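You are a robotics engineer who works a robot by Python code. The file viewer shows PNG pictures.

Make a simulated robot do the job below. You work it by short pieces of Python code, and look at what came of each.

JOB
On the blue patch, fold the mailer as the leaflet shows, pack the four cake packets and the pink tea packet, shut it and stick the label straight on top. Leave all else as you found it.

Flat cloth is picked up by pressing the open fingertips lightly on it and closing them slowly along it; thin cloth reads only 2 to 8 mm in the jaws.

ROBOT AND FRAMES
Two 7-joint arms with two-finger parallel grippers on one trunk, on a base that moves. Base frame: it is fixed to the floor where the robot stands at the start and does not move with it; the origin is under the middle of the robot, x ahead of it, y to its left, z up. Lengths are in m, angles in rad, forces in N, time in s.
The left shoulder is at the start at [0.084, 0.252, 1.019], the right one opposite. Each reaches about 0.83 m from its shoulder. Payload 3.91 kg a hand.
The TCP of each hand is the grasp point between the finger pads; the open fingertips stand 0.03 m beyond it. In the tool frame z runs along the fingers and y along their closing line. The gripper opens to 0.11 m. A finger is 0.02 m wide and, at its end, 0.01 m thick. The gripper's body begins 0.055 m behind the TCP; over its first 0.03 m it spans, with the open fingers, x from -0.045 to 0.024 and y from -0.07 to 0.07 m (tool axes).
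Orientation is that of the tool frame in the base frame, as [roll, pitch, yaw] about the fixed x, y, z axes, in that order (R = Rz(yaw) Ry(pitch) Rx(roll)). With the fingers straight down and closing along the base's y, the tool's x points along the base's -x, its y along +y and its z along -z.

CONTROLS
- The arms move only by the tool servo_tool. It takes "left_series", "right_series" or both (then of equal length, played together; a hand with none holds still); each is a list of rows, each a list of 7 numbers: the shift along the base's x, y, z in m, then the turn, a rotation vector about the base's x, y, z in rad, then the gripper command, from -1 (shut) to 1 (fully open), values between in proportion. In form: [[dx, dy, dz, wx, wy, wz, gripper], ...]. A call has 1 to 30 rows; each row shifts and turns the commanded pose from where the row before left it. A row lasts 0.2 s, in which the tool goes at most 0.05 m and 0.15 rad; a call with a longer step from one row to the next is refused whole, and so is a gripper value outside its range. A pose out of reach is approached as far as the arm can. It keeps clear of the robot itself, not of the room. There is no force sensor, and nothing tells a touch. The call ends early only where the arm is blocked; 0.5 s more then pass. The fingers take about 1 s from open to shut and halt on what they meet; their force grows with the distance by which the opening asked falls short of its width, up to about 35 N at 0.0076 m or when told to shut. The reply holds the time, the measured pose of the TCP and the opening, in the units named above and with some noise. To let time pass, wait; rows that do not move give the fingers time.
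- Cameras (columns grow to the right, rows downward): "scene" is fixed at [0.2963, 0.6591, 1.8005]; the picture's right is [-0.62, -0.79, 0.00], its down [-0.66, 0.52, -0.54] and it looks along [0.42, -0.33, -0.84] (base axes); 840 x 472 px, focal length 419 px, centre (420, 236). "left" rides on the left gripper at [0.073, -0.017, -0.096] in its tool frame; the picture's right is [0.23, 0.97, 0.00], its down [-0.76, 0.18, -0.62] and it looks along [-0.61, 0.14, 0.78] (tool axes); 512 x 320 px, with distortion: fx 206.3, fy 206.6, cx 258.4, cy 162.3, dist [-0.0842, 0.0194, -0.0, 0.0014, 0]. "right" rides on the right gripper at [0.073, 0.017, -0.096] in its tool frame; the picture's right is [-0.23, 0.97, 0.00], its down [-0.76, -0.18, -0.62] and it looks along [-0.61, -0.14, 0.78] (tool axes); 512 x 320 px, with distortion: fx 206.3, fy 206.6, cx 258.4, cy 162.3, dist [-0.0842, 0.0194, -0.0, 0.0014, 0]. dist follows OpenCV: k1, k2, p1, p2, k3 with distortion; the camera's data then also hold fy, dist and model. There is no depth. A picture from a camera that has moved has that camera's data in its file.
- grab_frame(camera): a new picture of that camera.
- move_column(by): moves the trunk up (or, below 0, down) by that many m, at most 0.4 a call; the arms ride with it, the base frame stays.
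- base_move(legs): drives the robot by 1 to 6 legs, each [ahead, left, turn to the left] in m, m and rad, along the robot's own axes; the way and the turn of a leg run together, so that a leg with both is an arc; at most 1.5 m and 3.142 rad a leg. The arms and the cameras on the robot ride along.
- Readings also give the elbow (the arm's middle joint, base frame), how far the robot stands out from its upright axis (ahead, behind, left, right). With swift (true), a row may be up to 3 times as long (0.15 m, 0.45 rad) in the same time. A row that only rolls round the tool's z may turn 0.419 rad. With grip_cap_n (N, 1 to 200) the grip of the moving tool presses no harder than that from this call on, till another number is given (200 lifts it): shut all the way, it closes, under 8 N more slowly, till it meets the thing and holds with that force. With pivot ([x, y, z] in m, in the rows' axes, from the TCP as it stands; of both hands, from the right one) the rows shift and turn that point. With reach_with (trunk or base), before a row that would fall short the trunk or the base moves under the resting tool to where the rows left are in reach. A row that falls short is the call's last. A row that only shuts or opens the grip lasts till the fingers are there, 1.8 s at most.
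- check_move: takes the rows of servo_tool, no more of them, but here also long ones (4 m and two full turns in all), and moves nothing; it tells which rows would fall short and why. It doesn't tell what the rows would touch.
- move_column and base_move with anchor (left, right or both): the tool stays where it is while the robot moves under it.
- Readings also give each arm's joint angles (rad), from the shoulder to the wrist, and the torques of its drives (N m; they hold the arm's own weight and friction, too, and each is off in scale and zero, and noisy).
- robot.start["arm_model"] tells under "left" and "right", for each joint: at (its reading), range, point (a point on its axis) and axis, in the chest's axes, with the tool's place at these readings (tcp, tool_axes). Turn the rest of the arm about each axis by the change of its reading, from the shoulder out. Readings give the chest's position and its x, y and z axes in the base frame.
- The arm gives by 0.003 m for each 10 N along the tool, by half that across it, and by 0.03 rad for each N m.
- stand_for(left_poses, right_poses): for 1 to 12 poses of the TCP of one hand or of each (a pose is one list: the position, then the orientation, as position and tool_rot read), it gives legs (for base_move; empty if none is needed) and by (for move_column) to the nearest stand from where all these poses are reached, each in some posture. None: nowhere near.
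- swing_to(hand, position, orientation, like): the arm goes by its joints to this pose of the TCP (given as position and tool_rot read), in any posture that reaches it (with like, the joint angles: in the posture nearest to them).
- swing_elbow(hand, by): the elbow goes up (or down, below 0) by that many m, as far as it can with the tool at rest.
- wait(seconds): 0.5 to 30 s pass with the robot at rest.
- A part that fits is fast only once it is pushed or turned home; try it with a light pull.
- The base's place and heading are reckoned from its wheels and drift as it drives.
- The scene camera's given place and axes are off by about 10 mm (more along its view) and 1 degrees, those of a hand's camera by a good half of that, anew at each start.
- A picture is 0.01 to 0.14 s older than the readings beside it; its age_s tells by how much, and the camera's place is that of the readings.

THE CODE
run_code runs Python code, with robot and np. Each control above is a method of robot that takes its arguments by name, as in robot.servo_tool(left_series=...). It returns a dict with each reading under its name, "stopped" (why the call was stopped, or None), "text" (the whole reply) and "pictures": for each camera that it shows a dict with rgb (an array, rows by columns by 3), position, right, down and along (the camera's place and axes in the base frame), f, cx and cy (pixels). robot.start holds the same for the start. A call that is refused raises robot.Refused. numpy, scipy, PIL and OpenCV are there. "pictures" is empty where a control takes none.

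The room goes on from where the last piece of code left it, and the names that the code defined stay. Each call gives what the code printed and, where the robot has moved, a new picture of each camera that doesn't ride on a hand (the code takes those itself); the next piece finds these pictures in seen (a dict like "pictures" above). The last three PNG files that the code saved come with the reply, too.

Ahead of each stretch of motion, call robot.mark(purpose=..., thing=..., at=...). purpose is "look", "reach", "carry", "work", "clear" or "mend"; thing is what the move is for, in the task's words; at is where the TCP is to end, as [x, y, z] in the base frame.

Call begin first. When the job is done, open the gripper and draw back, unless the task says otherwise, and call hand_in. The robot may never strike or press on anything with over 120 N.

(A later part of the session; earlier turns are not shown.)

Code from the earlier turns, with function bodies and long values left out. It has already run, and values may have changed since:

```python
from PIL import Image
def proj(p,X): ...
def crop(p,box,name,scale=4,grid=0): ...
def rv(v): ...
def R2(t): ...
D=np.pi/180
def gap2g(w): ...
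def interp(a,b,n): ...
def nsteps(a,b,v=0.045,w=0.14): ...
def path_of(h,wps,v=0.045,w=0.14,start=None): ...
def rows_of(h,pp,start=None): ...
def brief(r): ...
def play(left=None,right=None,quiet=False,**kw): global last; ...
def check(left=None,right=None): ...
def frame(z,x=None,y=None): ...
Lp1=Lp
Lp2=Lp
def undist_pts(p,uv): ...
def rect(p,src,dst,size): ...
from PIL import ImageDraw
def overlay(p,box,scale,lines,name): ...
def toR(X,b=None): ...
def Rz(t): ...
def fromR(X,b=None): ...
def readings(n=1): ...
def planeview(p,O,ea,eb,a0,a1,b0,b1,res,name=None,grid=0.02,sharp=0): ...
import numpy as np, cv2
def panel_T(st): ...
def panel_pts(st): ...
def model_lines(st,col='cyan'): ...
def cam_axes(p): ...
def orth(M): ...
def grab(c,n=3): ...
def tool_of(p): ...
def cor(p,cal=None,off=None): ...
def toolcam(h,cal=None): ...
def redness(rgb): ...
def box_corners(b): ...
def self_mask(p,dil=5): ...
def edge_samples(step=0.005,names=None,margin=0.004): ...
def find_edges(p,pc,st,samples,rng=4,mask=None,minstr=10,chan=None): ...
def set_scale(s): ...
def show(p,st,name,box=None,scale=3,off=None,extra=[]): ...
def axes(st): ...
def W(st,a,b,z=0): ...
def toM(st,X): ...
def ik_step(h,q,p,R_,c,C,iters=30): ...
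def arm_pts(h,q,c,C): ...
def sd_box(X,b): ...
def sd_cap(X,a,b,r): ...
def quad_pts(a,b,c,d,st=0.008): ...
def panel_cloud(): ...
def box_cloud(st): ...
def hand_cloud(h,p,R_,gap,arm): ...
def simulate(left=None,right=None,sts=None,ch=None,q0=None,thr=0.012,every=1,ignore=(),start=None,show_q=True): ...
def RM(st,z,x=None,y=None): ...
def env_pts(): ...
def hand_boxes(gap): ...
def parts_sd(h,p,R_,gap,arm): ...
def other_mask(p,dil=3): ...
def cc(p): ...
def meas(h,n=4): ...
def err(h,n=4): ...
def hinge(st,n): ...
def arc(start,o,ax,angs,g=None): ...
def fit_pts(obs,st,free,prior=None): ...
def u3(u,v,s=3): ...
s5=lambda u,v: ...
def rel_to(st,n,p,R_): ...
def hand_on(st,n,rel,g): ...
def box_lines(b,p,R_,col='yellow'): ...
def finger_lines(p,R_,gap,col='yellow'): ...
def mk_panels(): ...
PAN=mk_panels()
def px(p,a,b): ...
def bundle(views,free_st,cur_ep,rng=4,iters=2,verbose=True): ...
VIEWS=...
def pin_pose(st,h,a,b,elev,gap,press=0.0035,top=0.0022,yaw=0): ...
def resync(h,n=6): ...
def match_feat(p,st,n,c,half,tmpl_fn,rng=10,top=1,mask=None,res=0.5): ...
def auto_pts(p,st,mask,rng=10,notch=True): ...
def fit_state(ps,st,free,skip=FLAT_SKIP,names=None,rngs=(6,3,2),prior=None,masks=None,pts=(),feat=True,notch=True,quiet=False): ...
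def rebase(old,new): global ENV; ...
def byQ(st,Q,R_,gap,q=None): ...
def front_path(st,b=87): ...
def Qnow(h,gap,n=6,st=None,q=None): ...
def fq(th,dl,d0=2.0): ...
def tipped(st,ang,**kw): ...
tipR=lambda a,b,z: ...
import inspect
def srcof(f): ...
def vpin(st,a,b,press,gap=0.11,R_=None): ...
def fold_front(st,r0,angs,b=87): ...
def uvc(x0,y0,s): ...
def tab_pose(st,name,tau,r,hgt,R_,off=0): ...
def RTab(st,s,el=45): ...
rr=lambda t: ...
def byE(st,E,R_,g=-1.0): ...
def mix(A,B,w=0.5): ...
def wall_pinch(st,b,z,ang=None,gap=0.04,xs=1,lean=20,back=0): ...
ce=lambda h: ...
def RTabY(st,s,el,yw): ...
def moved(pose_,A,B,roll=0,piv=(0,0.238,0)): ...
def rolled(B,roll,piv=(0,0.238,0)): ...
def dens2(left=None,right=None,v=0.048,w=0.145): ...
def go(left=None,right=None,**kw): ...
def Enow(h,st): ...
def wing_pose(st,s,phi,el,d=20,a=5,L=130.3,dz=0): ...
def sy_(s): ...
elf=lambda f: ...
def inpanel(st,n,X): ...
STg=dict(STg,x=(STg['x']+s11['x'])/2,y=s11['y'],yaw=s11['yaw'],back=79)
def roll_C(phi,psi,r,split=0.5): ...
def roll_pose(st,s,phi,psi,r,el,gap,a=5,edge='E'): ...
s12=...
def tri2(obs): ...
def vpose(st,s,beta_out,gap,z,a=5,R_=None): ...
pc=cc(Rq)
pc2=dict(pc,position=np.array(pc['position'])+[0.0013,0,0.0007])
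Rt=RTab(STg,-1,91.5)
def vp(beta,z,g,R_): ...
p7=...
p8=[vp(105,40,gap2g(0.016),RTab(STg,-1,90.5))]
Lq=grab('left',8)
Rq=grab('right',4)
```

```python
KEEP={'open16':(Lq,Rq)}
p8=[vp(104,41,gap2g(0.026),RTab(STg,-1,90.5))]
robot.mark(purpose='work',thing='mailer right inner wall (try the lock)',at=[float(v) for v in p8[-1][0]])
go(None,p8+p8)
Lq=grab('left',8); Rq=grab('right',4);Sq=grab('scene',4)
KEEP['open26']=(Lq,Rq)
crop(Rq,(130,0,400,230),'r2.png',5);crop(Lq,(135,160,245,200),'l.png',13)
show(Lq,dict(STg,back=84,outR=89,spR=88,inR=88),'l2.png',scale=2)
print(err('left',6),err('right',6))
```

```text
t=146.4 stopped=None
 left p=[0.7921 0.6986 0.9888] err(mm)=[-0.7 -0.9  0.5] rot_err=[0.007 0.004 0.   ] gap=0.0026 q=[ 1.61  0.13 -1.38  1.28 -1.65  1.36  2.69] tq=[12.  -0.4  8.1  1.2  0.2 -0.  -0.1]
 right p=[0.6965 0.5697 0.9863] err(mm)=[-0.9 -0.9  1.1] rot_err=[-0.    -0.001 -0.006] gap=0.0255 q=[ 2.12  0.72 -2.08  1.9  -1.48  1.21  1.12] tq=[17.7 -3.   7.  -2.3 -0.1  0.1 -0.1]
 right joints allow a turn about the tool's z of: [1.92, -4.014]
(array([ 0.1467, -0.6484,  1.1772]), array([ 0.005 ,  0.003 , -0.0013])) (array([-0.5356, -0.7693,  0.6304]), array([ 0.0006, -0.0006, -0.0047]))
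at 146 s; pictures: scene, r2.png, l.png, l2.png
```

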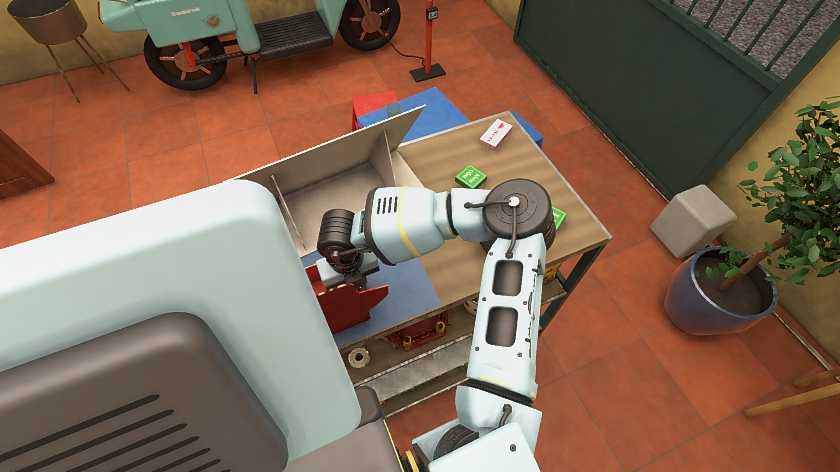

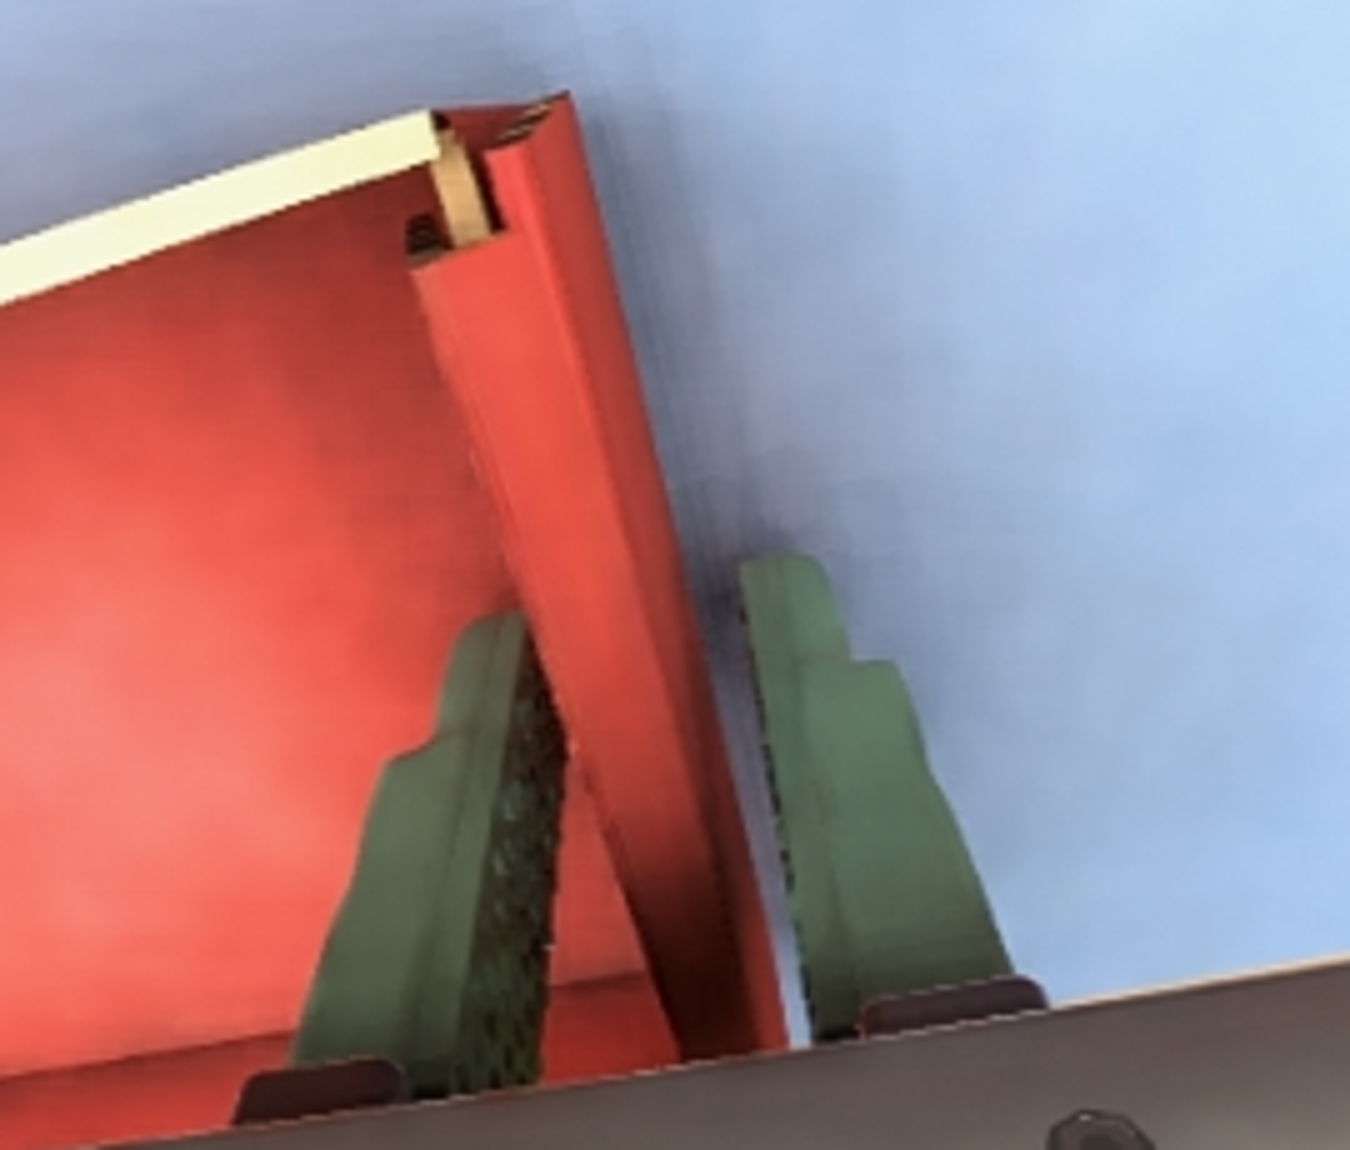

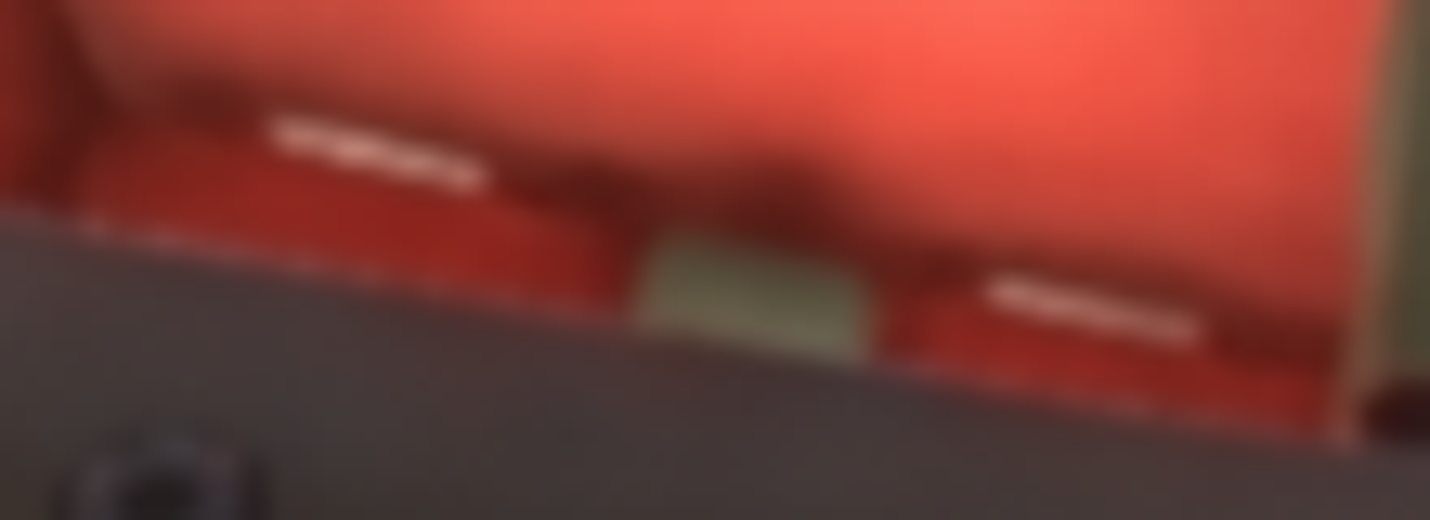

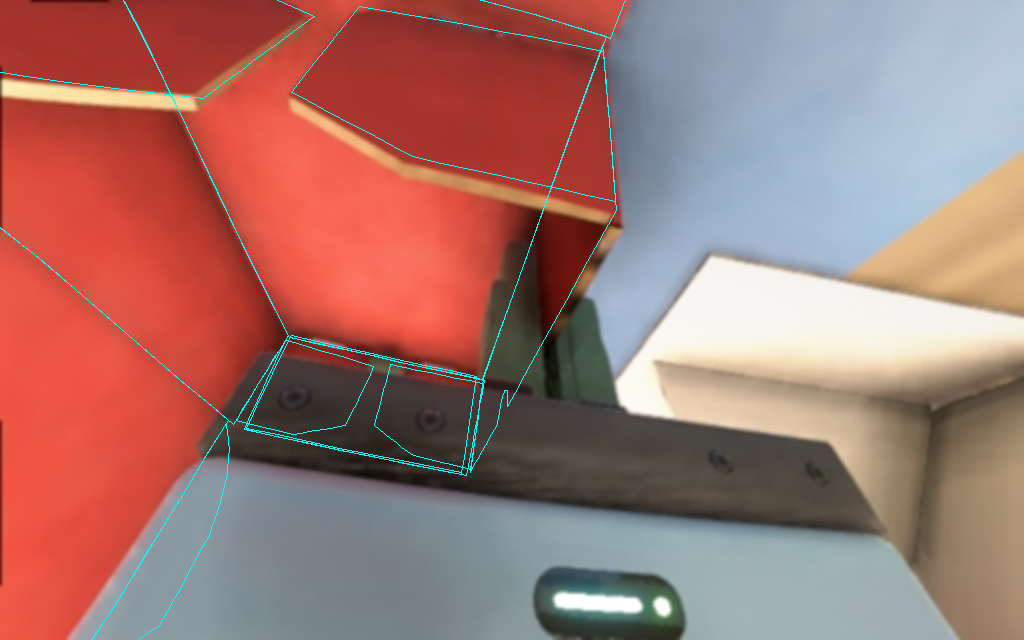

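```python
import os,glob
print(sorted(glob.glob('*.png')),os.getcwd())
print(type(VIEWS),len(VIEWS))
for k in ['Lp','Lp1','Lp2']:
    v=globals()[k];print(k,type(v),v.keys() if isinstance(v,dict) else '')
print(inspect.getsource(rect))
crop(Lp2,(0,0,512,320),'a.png',3);crop(Lp1,(0,0,512,320),'b.png',3)
```

```text
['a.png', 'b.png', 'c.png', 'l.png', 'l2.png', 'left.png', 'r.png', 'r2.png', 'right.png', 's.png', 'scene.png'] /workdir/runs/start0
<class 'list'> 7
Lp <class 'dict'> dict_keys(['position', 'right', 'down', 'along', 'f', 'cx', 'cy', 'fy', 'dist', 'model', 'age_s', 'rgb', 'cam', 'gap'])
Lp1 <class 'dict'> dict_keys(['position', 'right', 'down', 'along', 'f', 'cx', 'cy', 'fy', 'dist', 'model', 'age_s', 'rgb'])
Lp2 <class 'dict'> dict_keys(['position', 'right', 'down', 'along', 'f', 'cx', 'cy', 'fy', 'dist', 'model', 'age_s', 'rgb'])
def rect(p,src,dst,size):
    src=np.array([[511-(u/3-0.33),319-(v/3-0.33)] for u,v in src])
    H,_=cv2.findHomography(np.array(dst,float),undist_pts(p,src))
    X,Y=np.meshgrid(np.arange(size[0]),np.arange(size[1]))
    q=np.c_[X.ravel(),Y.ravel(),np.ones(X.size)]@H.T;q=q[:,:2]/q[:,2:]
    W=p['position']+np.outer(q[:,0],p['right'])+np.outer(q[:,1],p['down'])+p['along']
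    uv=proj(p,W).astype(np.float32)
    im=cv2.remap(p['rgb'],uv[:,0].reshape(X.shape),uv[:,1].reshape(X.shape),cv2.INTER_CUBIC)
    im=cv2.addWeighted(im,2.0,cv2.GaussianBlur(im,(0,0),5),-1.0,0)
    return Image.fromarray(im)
at 146 s; pictures: a.png, b.png
```

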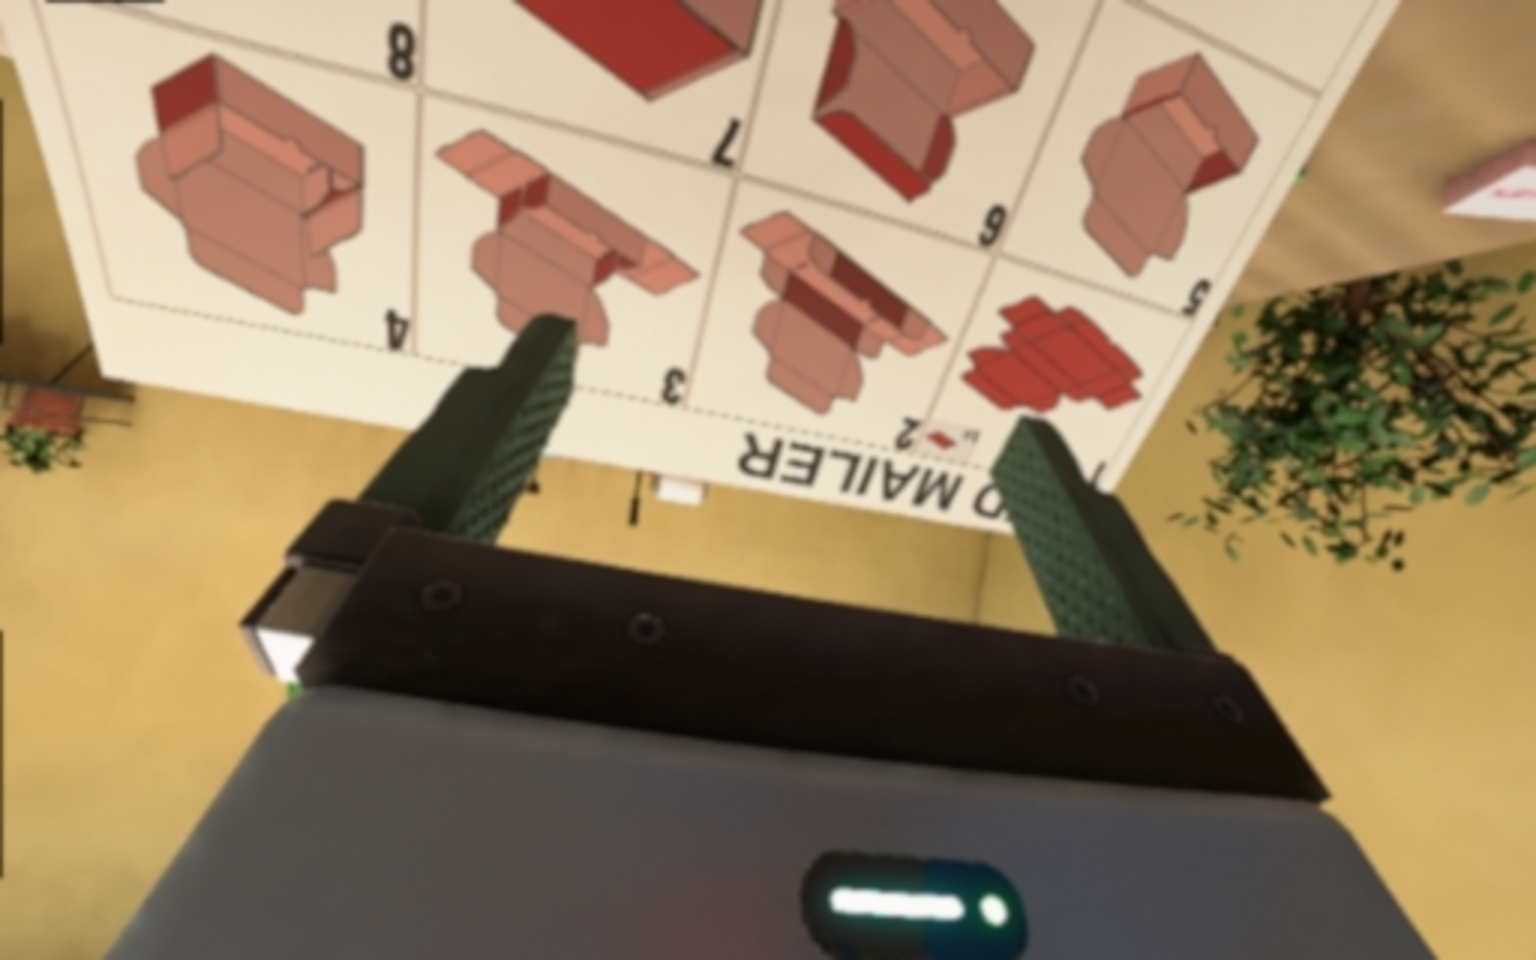

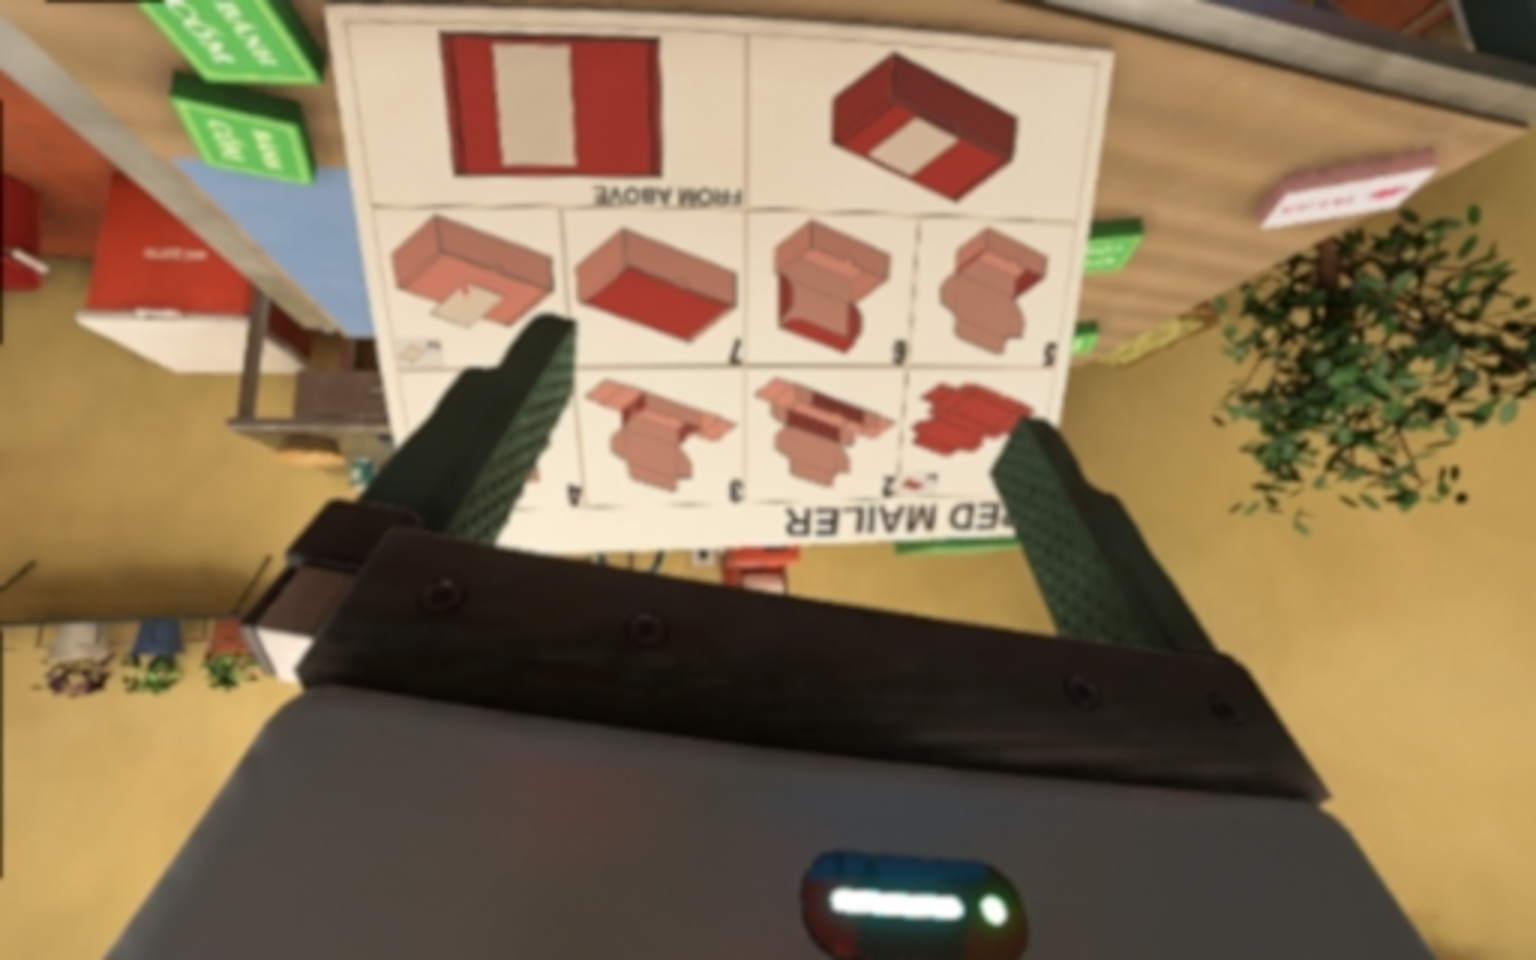

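```python
Rq=grab('right',16)
def enh(p,box,s,gam=1.0):
    im=p['rgb'][box[1]:box[3],box[0]:box[2]].astype(np.float32)
    im=cv2.resize(im,None,fx=s,fy=s,interpolation=cv2.INTER_CUBIC)
    return im
def marks(p,box,s,name,pts,stretch=True):
    im=enh(p,box,s)
    if stretch:
        lo,hi=np.percentile(im[...,0],[1,99]);im=np.clip((im-0)*255/hi,0,255)
    I=Image.fromarray(np.clip(im,0,255).astype(np.uint8));d=ImageDraw.Draw(I)
    for X,lab,col in pts:
        u,v=(proj(cc(p),X)[0]+0.5-[box[0],box[1]])*s;d.ellipse([u-3,v-3,u+3,v+3],outline=col);d.text((u+5,v-5),lab,fill=col)
    I.save(name)
def PP(st,n,a,b,z=0):
    T=panel_T(dict(st,z=st['zz']))[n];return T[0]@np.array([a,b,z])/1000+T[1]
pts=[]
for sp_,col in [(60,'cyan'),(90,'yellow'),(110,'lime')]:
    s_=dict(s12,outR=88.3,spR=sp_,inR=170-sp_)
    pts+=[(PP(s_,'inR',-60.3,-238,-1.1),str(sp_),col),(PP(s_,'inR',-47,-238,-1.1),'',col),(PP(s_,'inR',63.2,-177.5,-1.1),str(sp_),col),(PP(s_,'spR',63.2,-177.5,-1.1),'',col),(PP(s_,'spR',63.2,-171.1,-1.1),'',col)]
pts+=[(PP(s12,'base',-64.5,b_,1.1),'','white') for b_ in [-60,-70,-80,-90]]
marks(Rq,(235,150,285,215),16,'a.png',pts);marks(Rq,(200,10,260,70),16,'b.png',pts,False)
```

```text
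at 146 s; pictures: a.png, b.png
```

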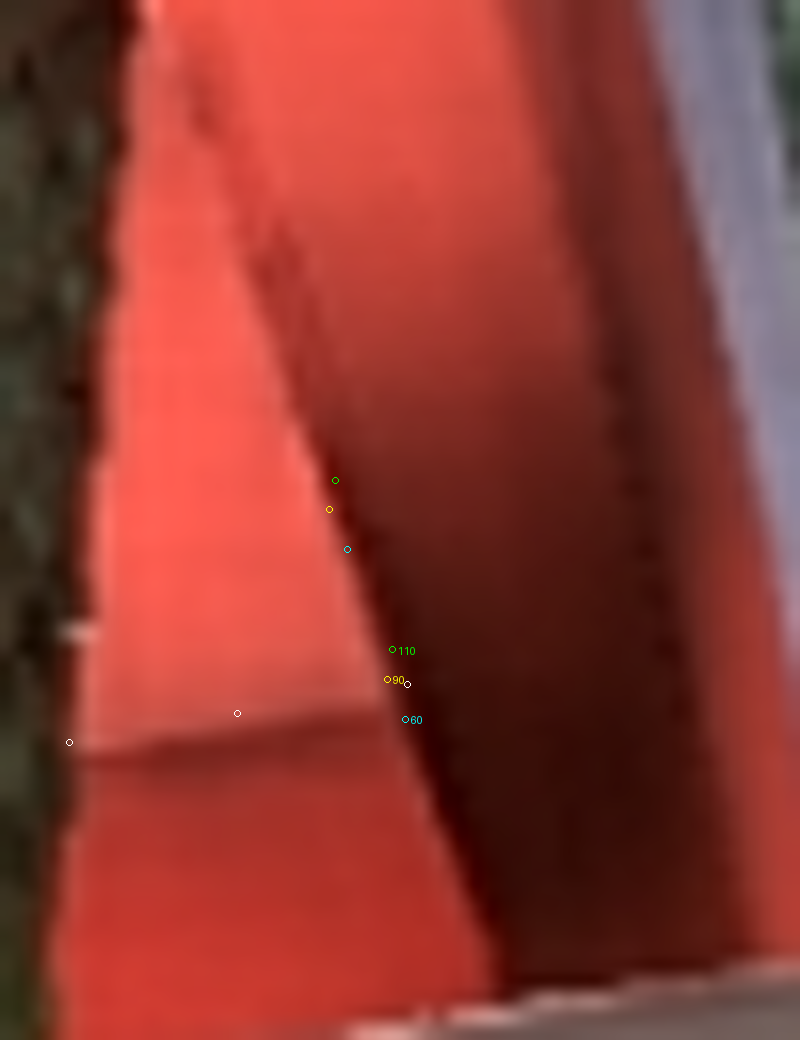

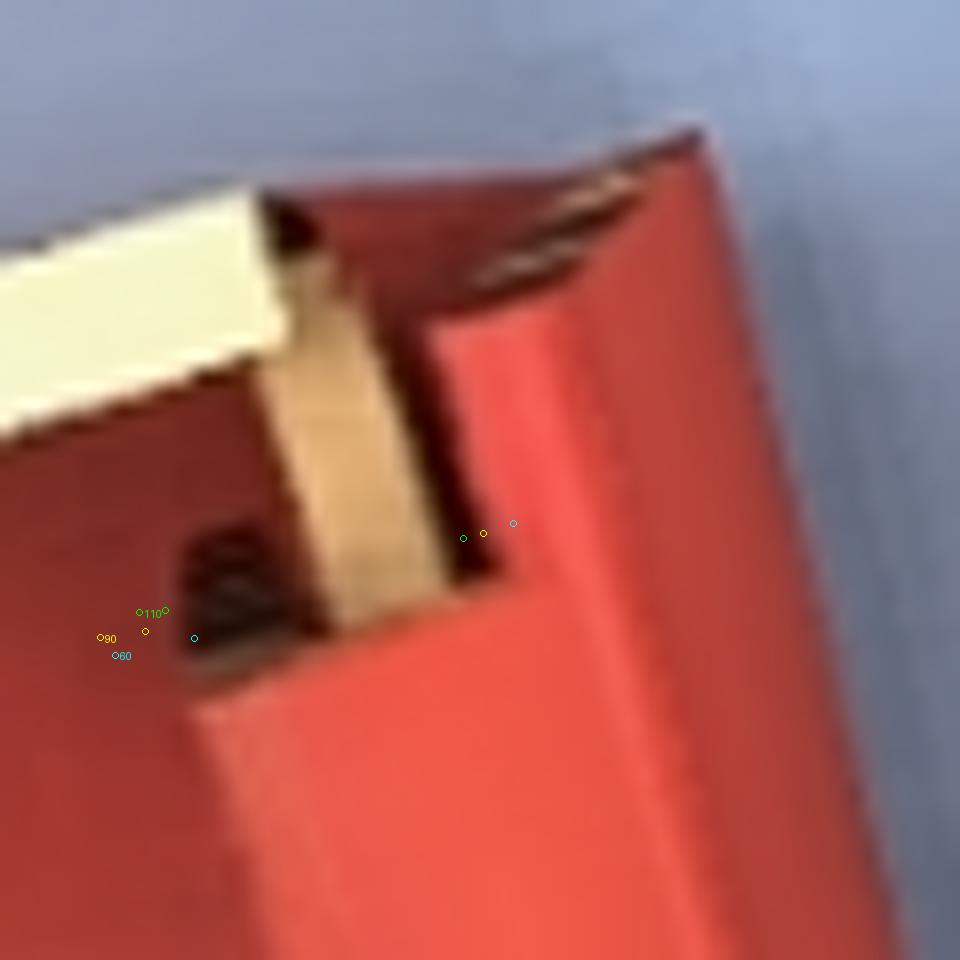

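```python
p9=[vp(105,39,gap2g(0.018),RTab(STg,-1,93)),vp(105.5,38,gap2g(0.008),RTab(STg,-1,95)),vp(105.5,36,-1.0,RTab(STg,-1,96)),vp(105.5,35,-1.0,RTab(STg,-1,96))]
robot.mark(purpose='mend',thing='mailer right inner wall (press it home)',at=[float(v) for v in p9[-1][0]])
go(None,p9)
Lq=grab('left',8); Rq=grab('right',4)
KEEP['pinch3']=(Lq,Rq)
crop(Rq,(130,0,400,230),'r2.png',5);crop(Lq,(135,160,245,200),'l.png',13)
print(err('left',6),err('right',6))
```

```text
t=147.4 stopped=None
 left p=[0.7925 0.6992 0.9888] err(mm)=[-0.3 -0.3  0.5] rot_err=[ 0.007  0.004 -0.002] gap=0.0026 q=[ 1.6   0.13 -1.38  1.28 -1.65  1.36  2.69] tq=[11.7 -1.4  7.9  1.7  0.5 -0.2 -0.1]
 right p=[0.6968 0.5679 0.9863] err(mm)=[-0.3 -1.2  7.1] rot_err=[ 0.05  -0.012  0.002] gap=0.0103 q=[ 2.13  0.69 -2.09  1.9  -1.49  1.24  1.13] tq=[13.5 -4.4  4.1 -2.7 -0.9  0.8 -0.1]
 right joints allow a turn about the tool's z of: [1.92, -4.014]
(array([ 2.1991, -0.8862,  0.3753]), array([ 0.0059,  0.0019, -0.0015])) (array([-0.6992, -0.193 ,  5.5511]), array([ 0.0483, -0.012 , -0.0023]))
at 147 s; pictures: scene, r2.png, l.png
```

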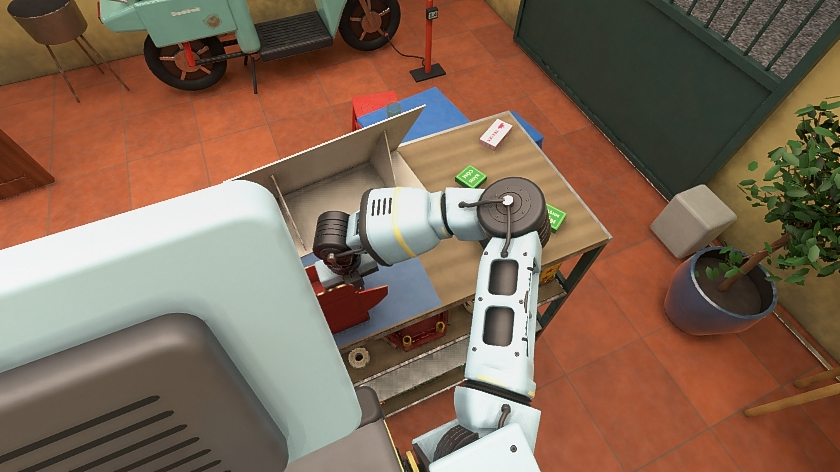

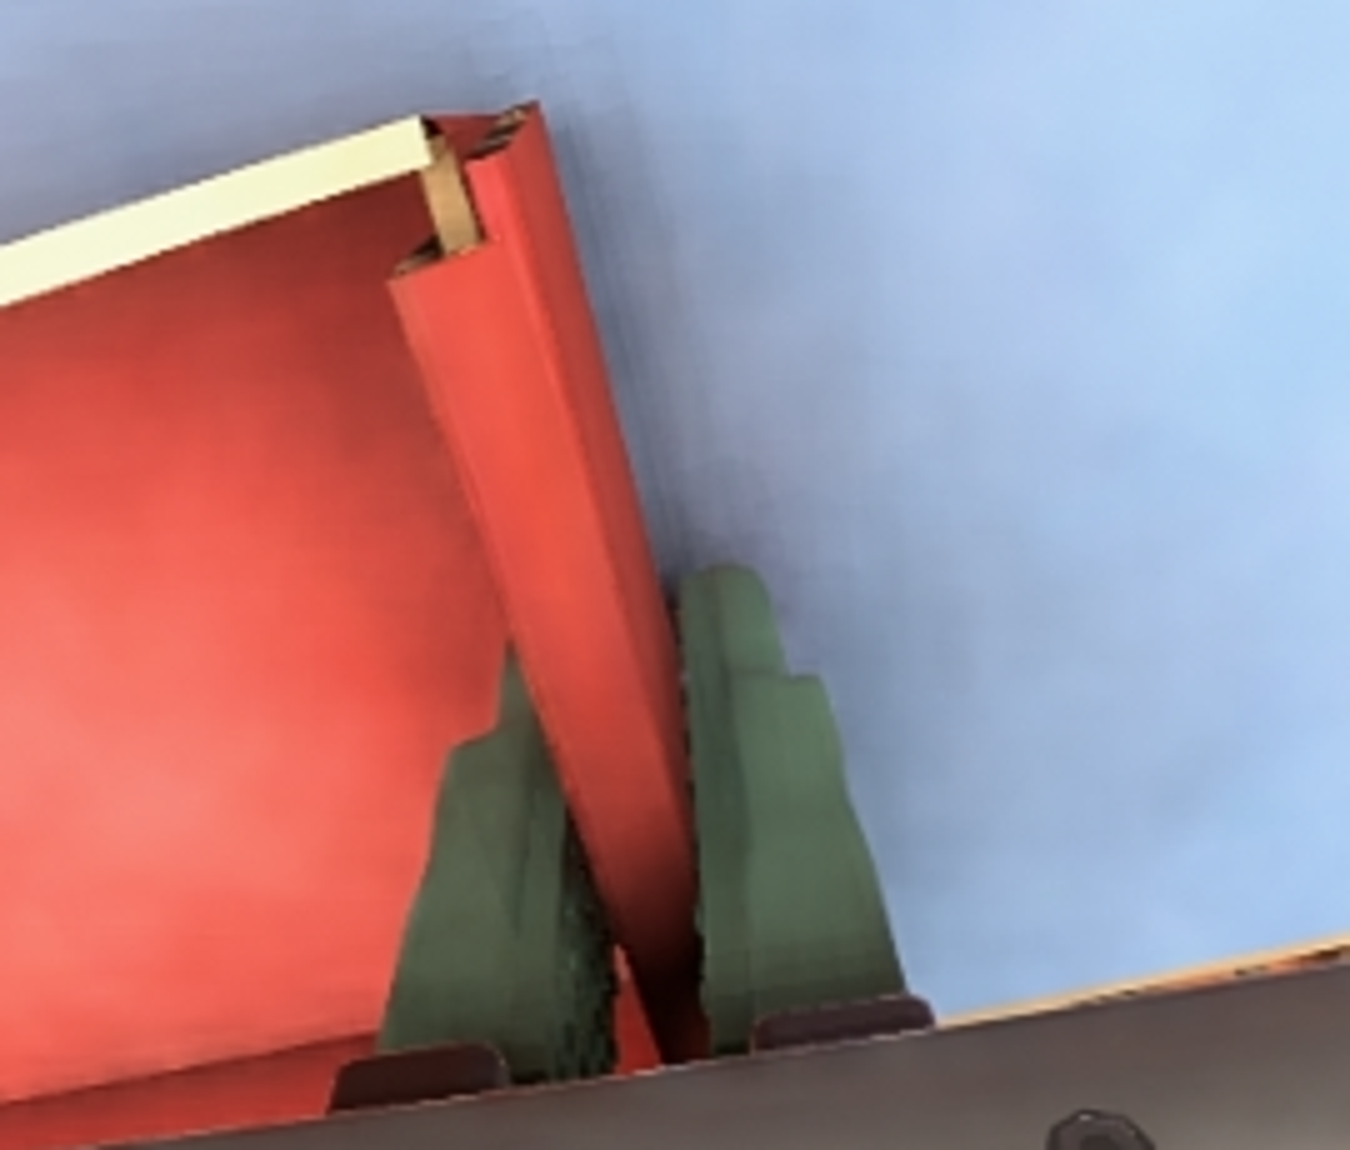

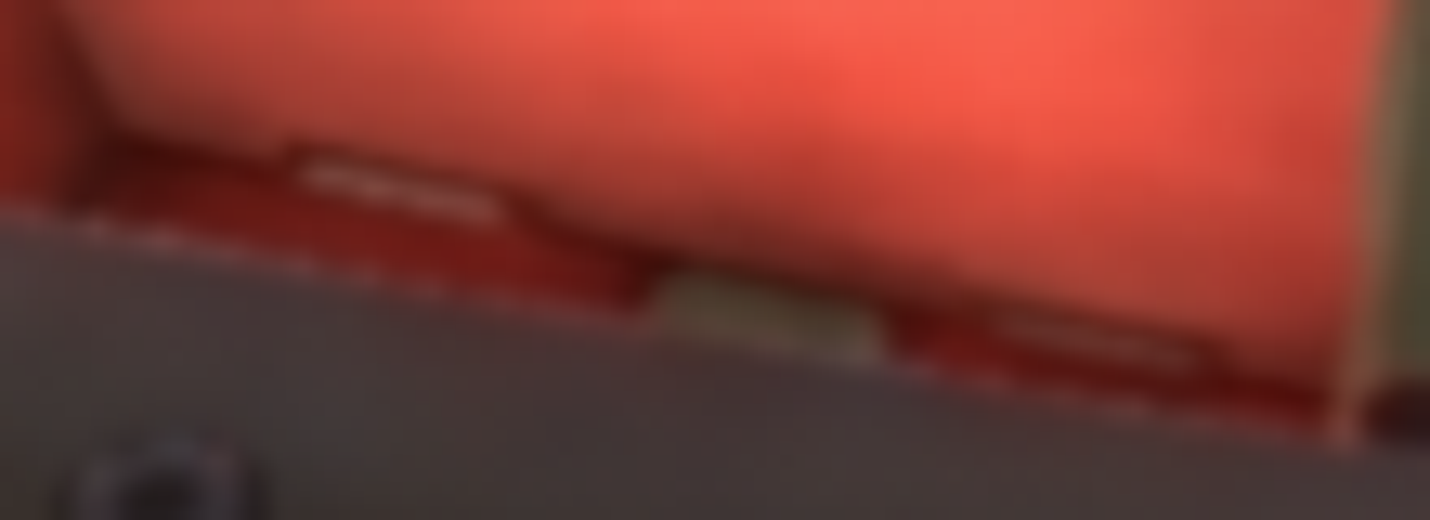

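```python
p8=[vp(105,39,gap2g(0.017),RTab(STg,-1,92))]
robot.mark(purpose='work',thing='mailer right inner wall (try the lock)',at=[float(v) for v in p8[-1][0]])
go(None,p8+p8)
Lq=grab('left',8); Rq=grab('right',4)
KEEP['open17']=(Lq,Rq)
crop(Rq,(130,0,400,230),'r2.png',5);crop(Lq,(135,160,245,200),'l.png',13)
print(err('left',6),err('right',6))
```

```text
t=148.2 stopped=None
 left p=[0.7926 0.699  0.9889] err(mm)=[-0.2 -0.5  0.6] rot_err=[ 0.004  0.003 -0.   ] gap=0.0026 q=[ 1.61  0.13 -1.38  1.28 -1.65  1.36  2.69] tq=[11.6 -1.2  8.   1.8  0.3 -0.1 -0.2]
 right p=[0.6981 0.5683 0.9848] err(mm)=[ 0.9 -1.3  1.6] rot_err=[ 0.004  0.003 -0.   ] gap=0.0169 q=[ 2.12  0.71 -2.08  1.9  -1.48  1.23  1.12] tq=[18.  -3.4  6.7 -2.9 -0.3  0.2 -0.1]
 right joints allow a turn about the tool's z of: [1.92, -4.014]
(array([ 2.181 , -1.0726,  0.4822]), array([0.0048, 0.0021, 0.0004])) (array([-0.1303,  0.0731,  0.3764]), array([ 0.0038,  0.0015, -0.0005]))
at 148 s; pictures: scene, r2.png, l.png
```

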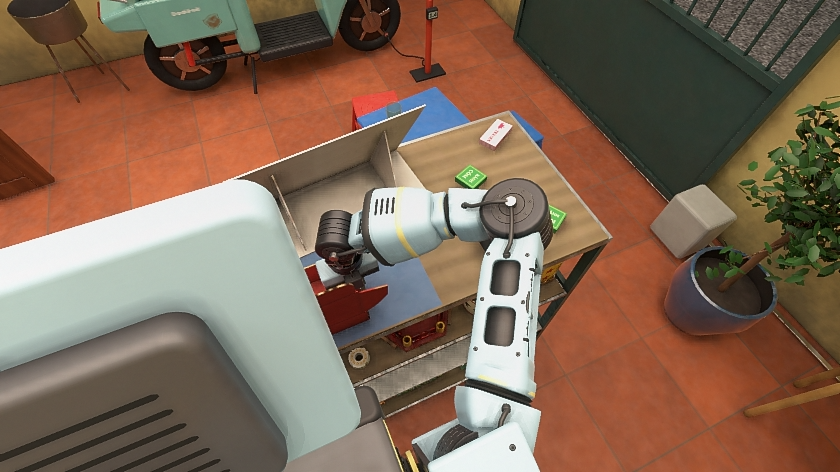

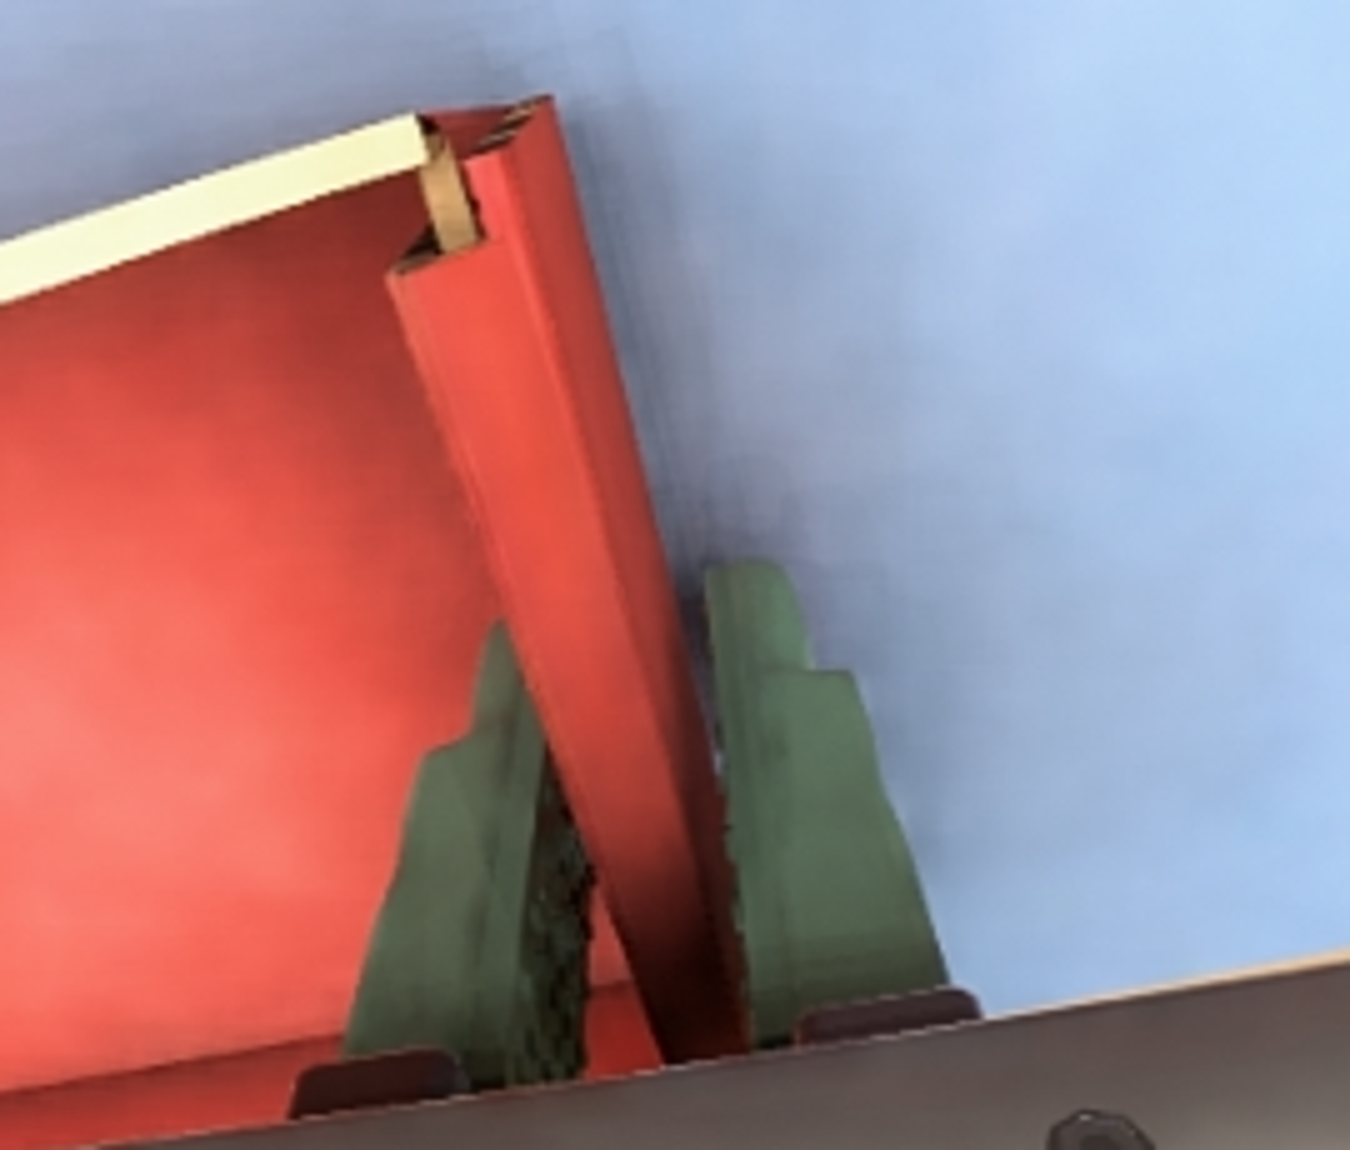

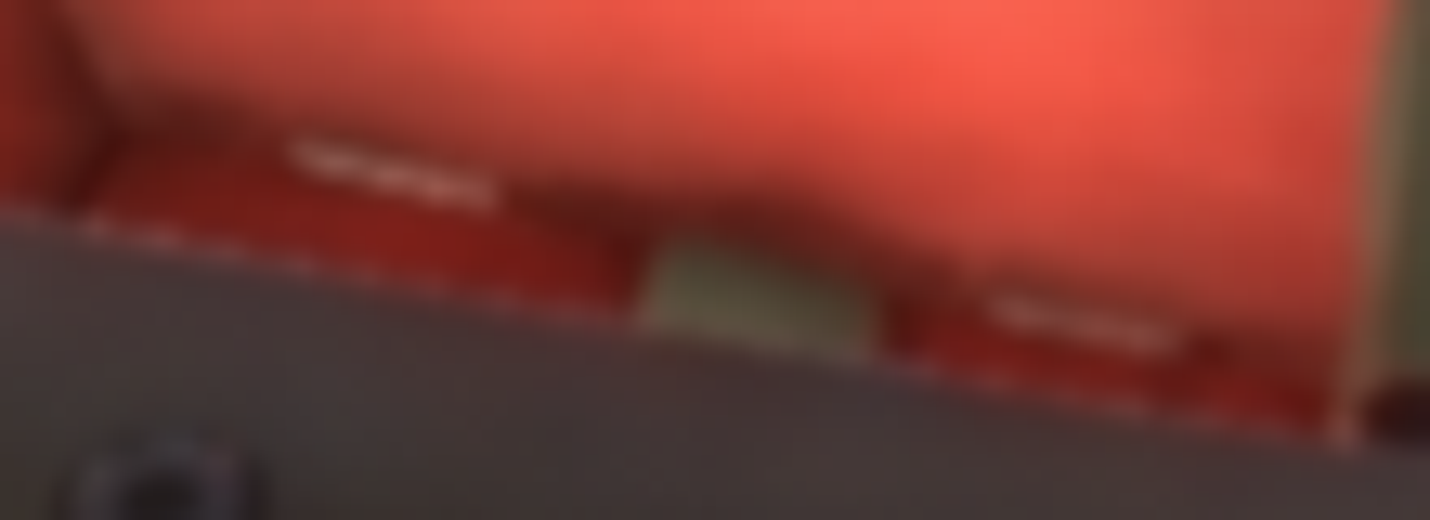

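```python
resync('right')
SB=dict(s12,zz=0.9442,outR=89,spR=75,inR=101,back=83.5)
def ppose(st,s,gam,a,beta,z,g,lean=0):
    ax=Rz(st['yaw'])@np.array([0,1.,0]);R_=rv(ax*gam*D)@RTab(st,s,90+lean)
    return [W(st,a/1000,s*beta/1000,z/1000)-R_@np.array([0,0,0.03]),R_,g]
G17=gap2g(0.017)
pp=[ppose(SB,-1,g_,a_,105.3,z_,G17,l_) for g_,a_,z_,l_ in [(7,-3,12,1),(14,-11,14,0),(21,-19,16,0),(27,-26,18,0),(33,-32,19,0),(37,-37,19,0)]]
print(np.round(pp[-1][1],2))
q=simulate(None,pp,SB,thr=0.02);print(check(None,pp))
print(np.round(toM(SB,pp[-1][0]+pp[-1][1]@np.array([0.024,0,-0.055]))*1000,1))
```

```text
[[ 0.78 -0.23 -0.59]
 [-0.18 -0.97  0.14]
 [-0.6  -0.   -0.8 ]]
   ('left', 'fingers', 'base') 11.6 mm @0
   ('left', 'fingers', 'front') -1.2 mm @0
   ('left', 'fingers', 'table') 13.0 mm @0
   ('right', 'body', 'ftR') 12.0 mm @5
   ('right', 'body', 'inR') 6.3 mm @5
   ('right', 'body', 'outR') 8.2 mm @5
   ('right', 'body', 'spR') 6.3 mm @5
   ('right', 'cam', 'front') 16.1 mm @5
   ('right', 'cam', 'ftR') 17.8 mm @5
   ('right', 'cam', 'inR') 17.0 mm @5
   ('right', 'cam', 'outR') 16.2 mm @5
   ('right', 'cam', 'spR') 17.0 mm @5
   ('right', 'fingers', 'base') 9.6 mm @0
   ('right', 'fingers', 'btR') 4.3 mm @1
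   ('right', 'fingers', 'ftR') 4.3 mm @1
   ('right', 'fingers', 'inR') 1.0 mm @0
   ('right', 'fingers', 'outR') 4.1 mm @0
   ('right', 'fingers', 'spR') 4.1 mm @0
   ('right', 'fingers', 'table') 10.5 mm @0
right q end [ 1.97  0.56 -2.03  1.48 -0.94  1.64  0.78] margin [0.87 0.96 0.51 0.69 1.51 0.37 1.97] elbow [-0.109 -0.159  0.304]
every row is in reach
[  33.3 -105.3   72.4]
at 148 s; pictures: scene
```

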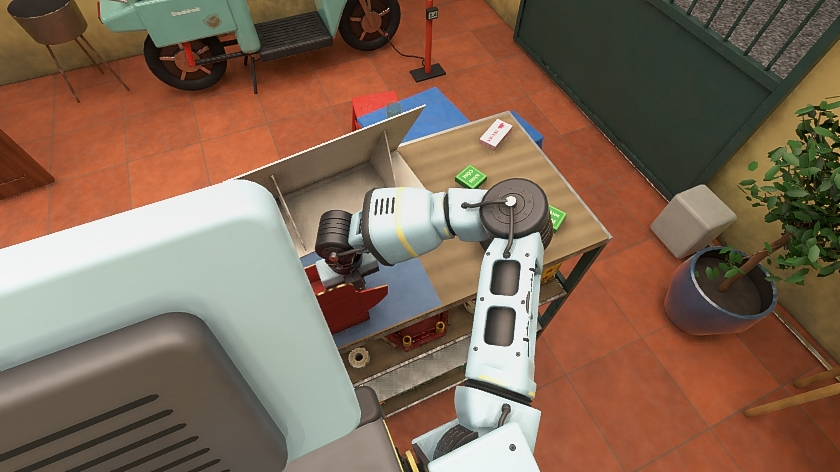

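```python
pp=[ppose(SB,-1,g_,a_,105.3,z_,G17,l_) for g_,a_,z_,l_ in [(7,1,12,1),(14,-3,14,0),(21,-7,16,0),(27,-11,18,0),(33,-15,19,0),(37,-18,19,0)]]
q=simulate(None,pp,SB,thr=0.03,ignore=[('fingers',n) for n in PAN]);print(check(None,pp))
robot.mark(purpose='mend',thing='mailer right inner wall (press it home)',at=[float(v) for v in pp[-1][0]])
go(None,pp)
Lq=grab('left',8); Rq=grab('right',8)
KEEP['hov']=(Lq,Rq)
crop(Rq,(0,0,512,320),'r2.png',3);crop(Lq,(135,160,245,200),'l.png',13);show(Rq,SB,'r.png',scale=3)
print(err('left',6),err('right',6))
```

```text
('left', 'body', 'front') 24.1 mm @0
   ('left', 'fingers', 'table') 13.0 mm @0
   ('right', 'body', 'front') 18.2 mm @5
   ('right', 'body', 'ftR') 11.5 mm @5
   ('right', 'body', 'inR') 6.3 mm @5
   ('right', 'body', 'outR') 8.0 mm @5
   ('right', 'body', 'spR') 6.3 mm @5
   ('right', 'cam', 'front') 27.6 mm @5
   ('right', 'cam', 'ftR') 29.3 mm @5
   ('right', 'cam', 'inR') 28.5 mm @5
   ('right', 'cam', 'outR') 27.7 mm @5
   ('right', 'cam', 'spR') 28.5 mm @5
   ('right', 'fingers', 'table') 10.9 mm @0
right q end [ 1.96  0.52 -2.03  1.38 -0.94  1.68  0.73] margin [0.87 0.92 0.51 0.7  1.52 0.33 1.98] elbow [-0.103 -0.147  0.301]
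every row is in reach
t=149.9 stopped=None
 left p=[0.7919 0.6986 0.9888] err(mm)=[-0.9 -0.9  0.5] rot_err=[ 0.005  0.005 -0.003] gap=0.0026 q=[ 1.6   0.13 -1.38  1.28 -1.65  1.36  2.69] tq=[12.7 -0.1  8.   1.   0.   0.  -0.1]
 right p=[0.6927 0.5706 0.9899] err(mm)=[0.4 0.2 2.7] rot_err=[-0.002 -0.005 -0.   ] gap=0.0169 q=[ 1.96  0.52 -2.03  1.38 -0.94  1.68  0.73] tq=[20.3 -1.8  5.8 -2.4  0.1  0.5 -0.1]
 right joints allow a turn about the tool's z of: [2.443, -3.84]
(array([-0.3474, -1.2569,  0.3648]), array([ 0.0061,  0.0036, -0.0028])) (array([0.2281, 0.0742, 2.301 ]), array([-0.0025, -0.0029,  0.0025]))
at 150 s; pictures: scene, r2.png, l.png, r.png
```

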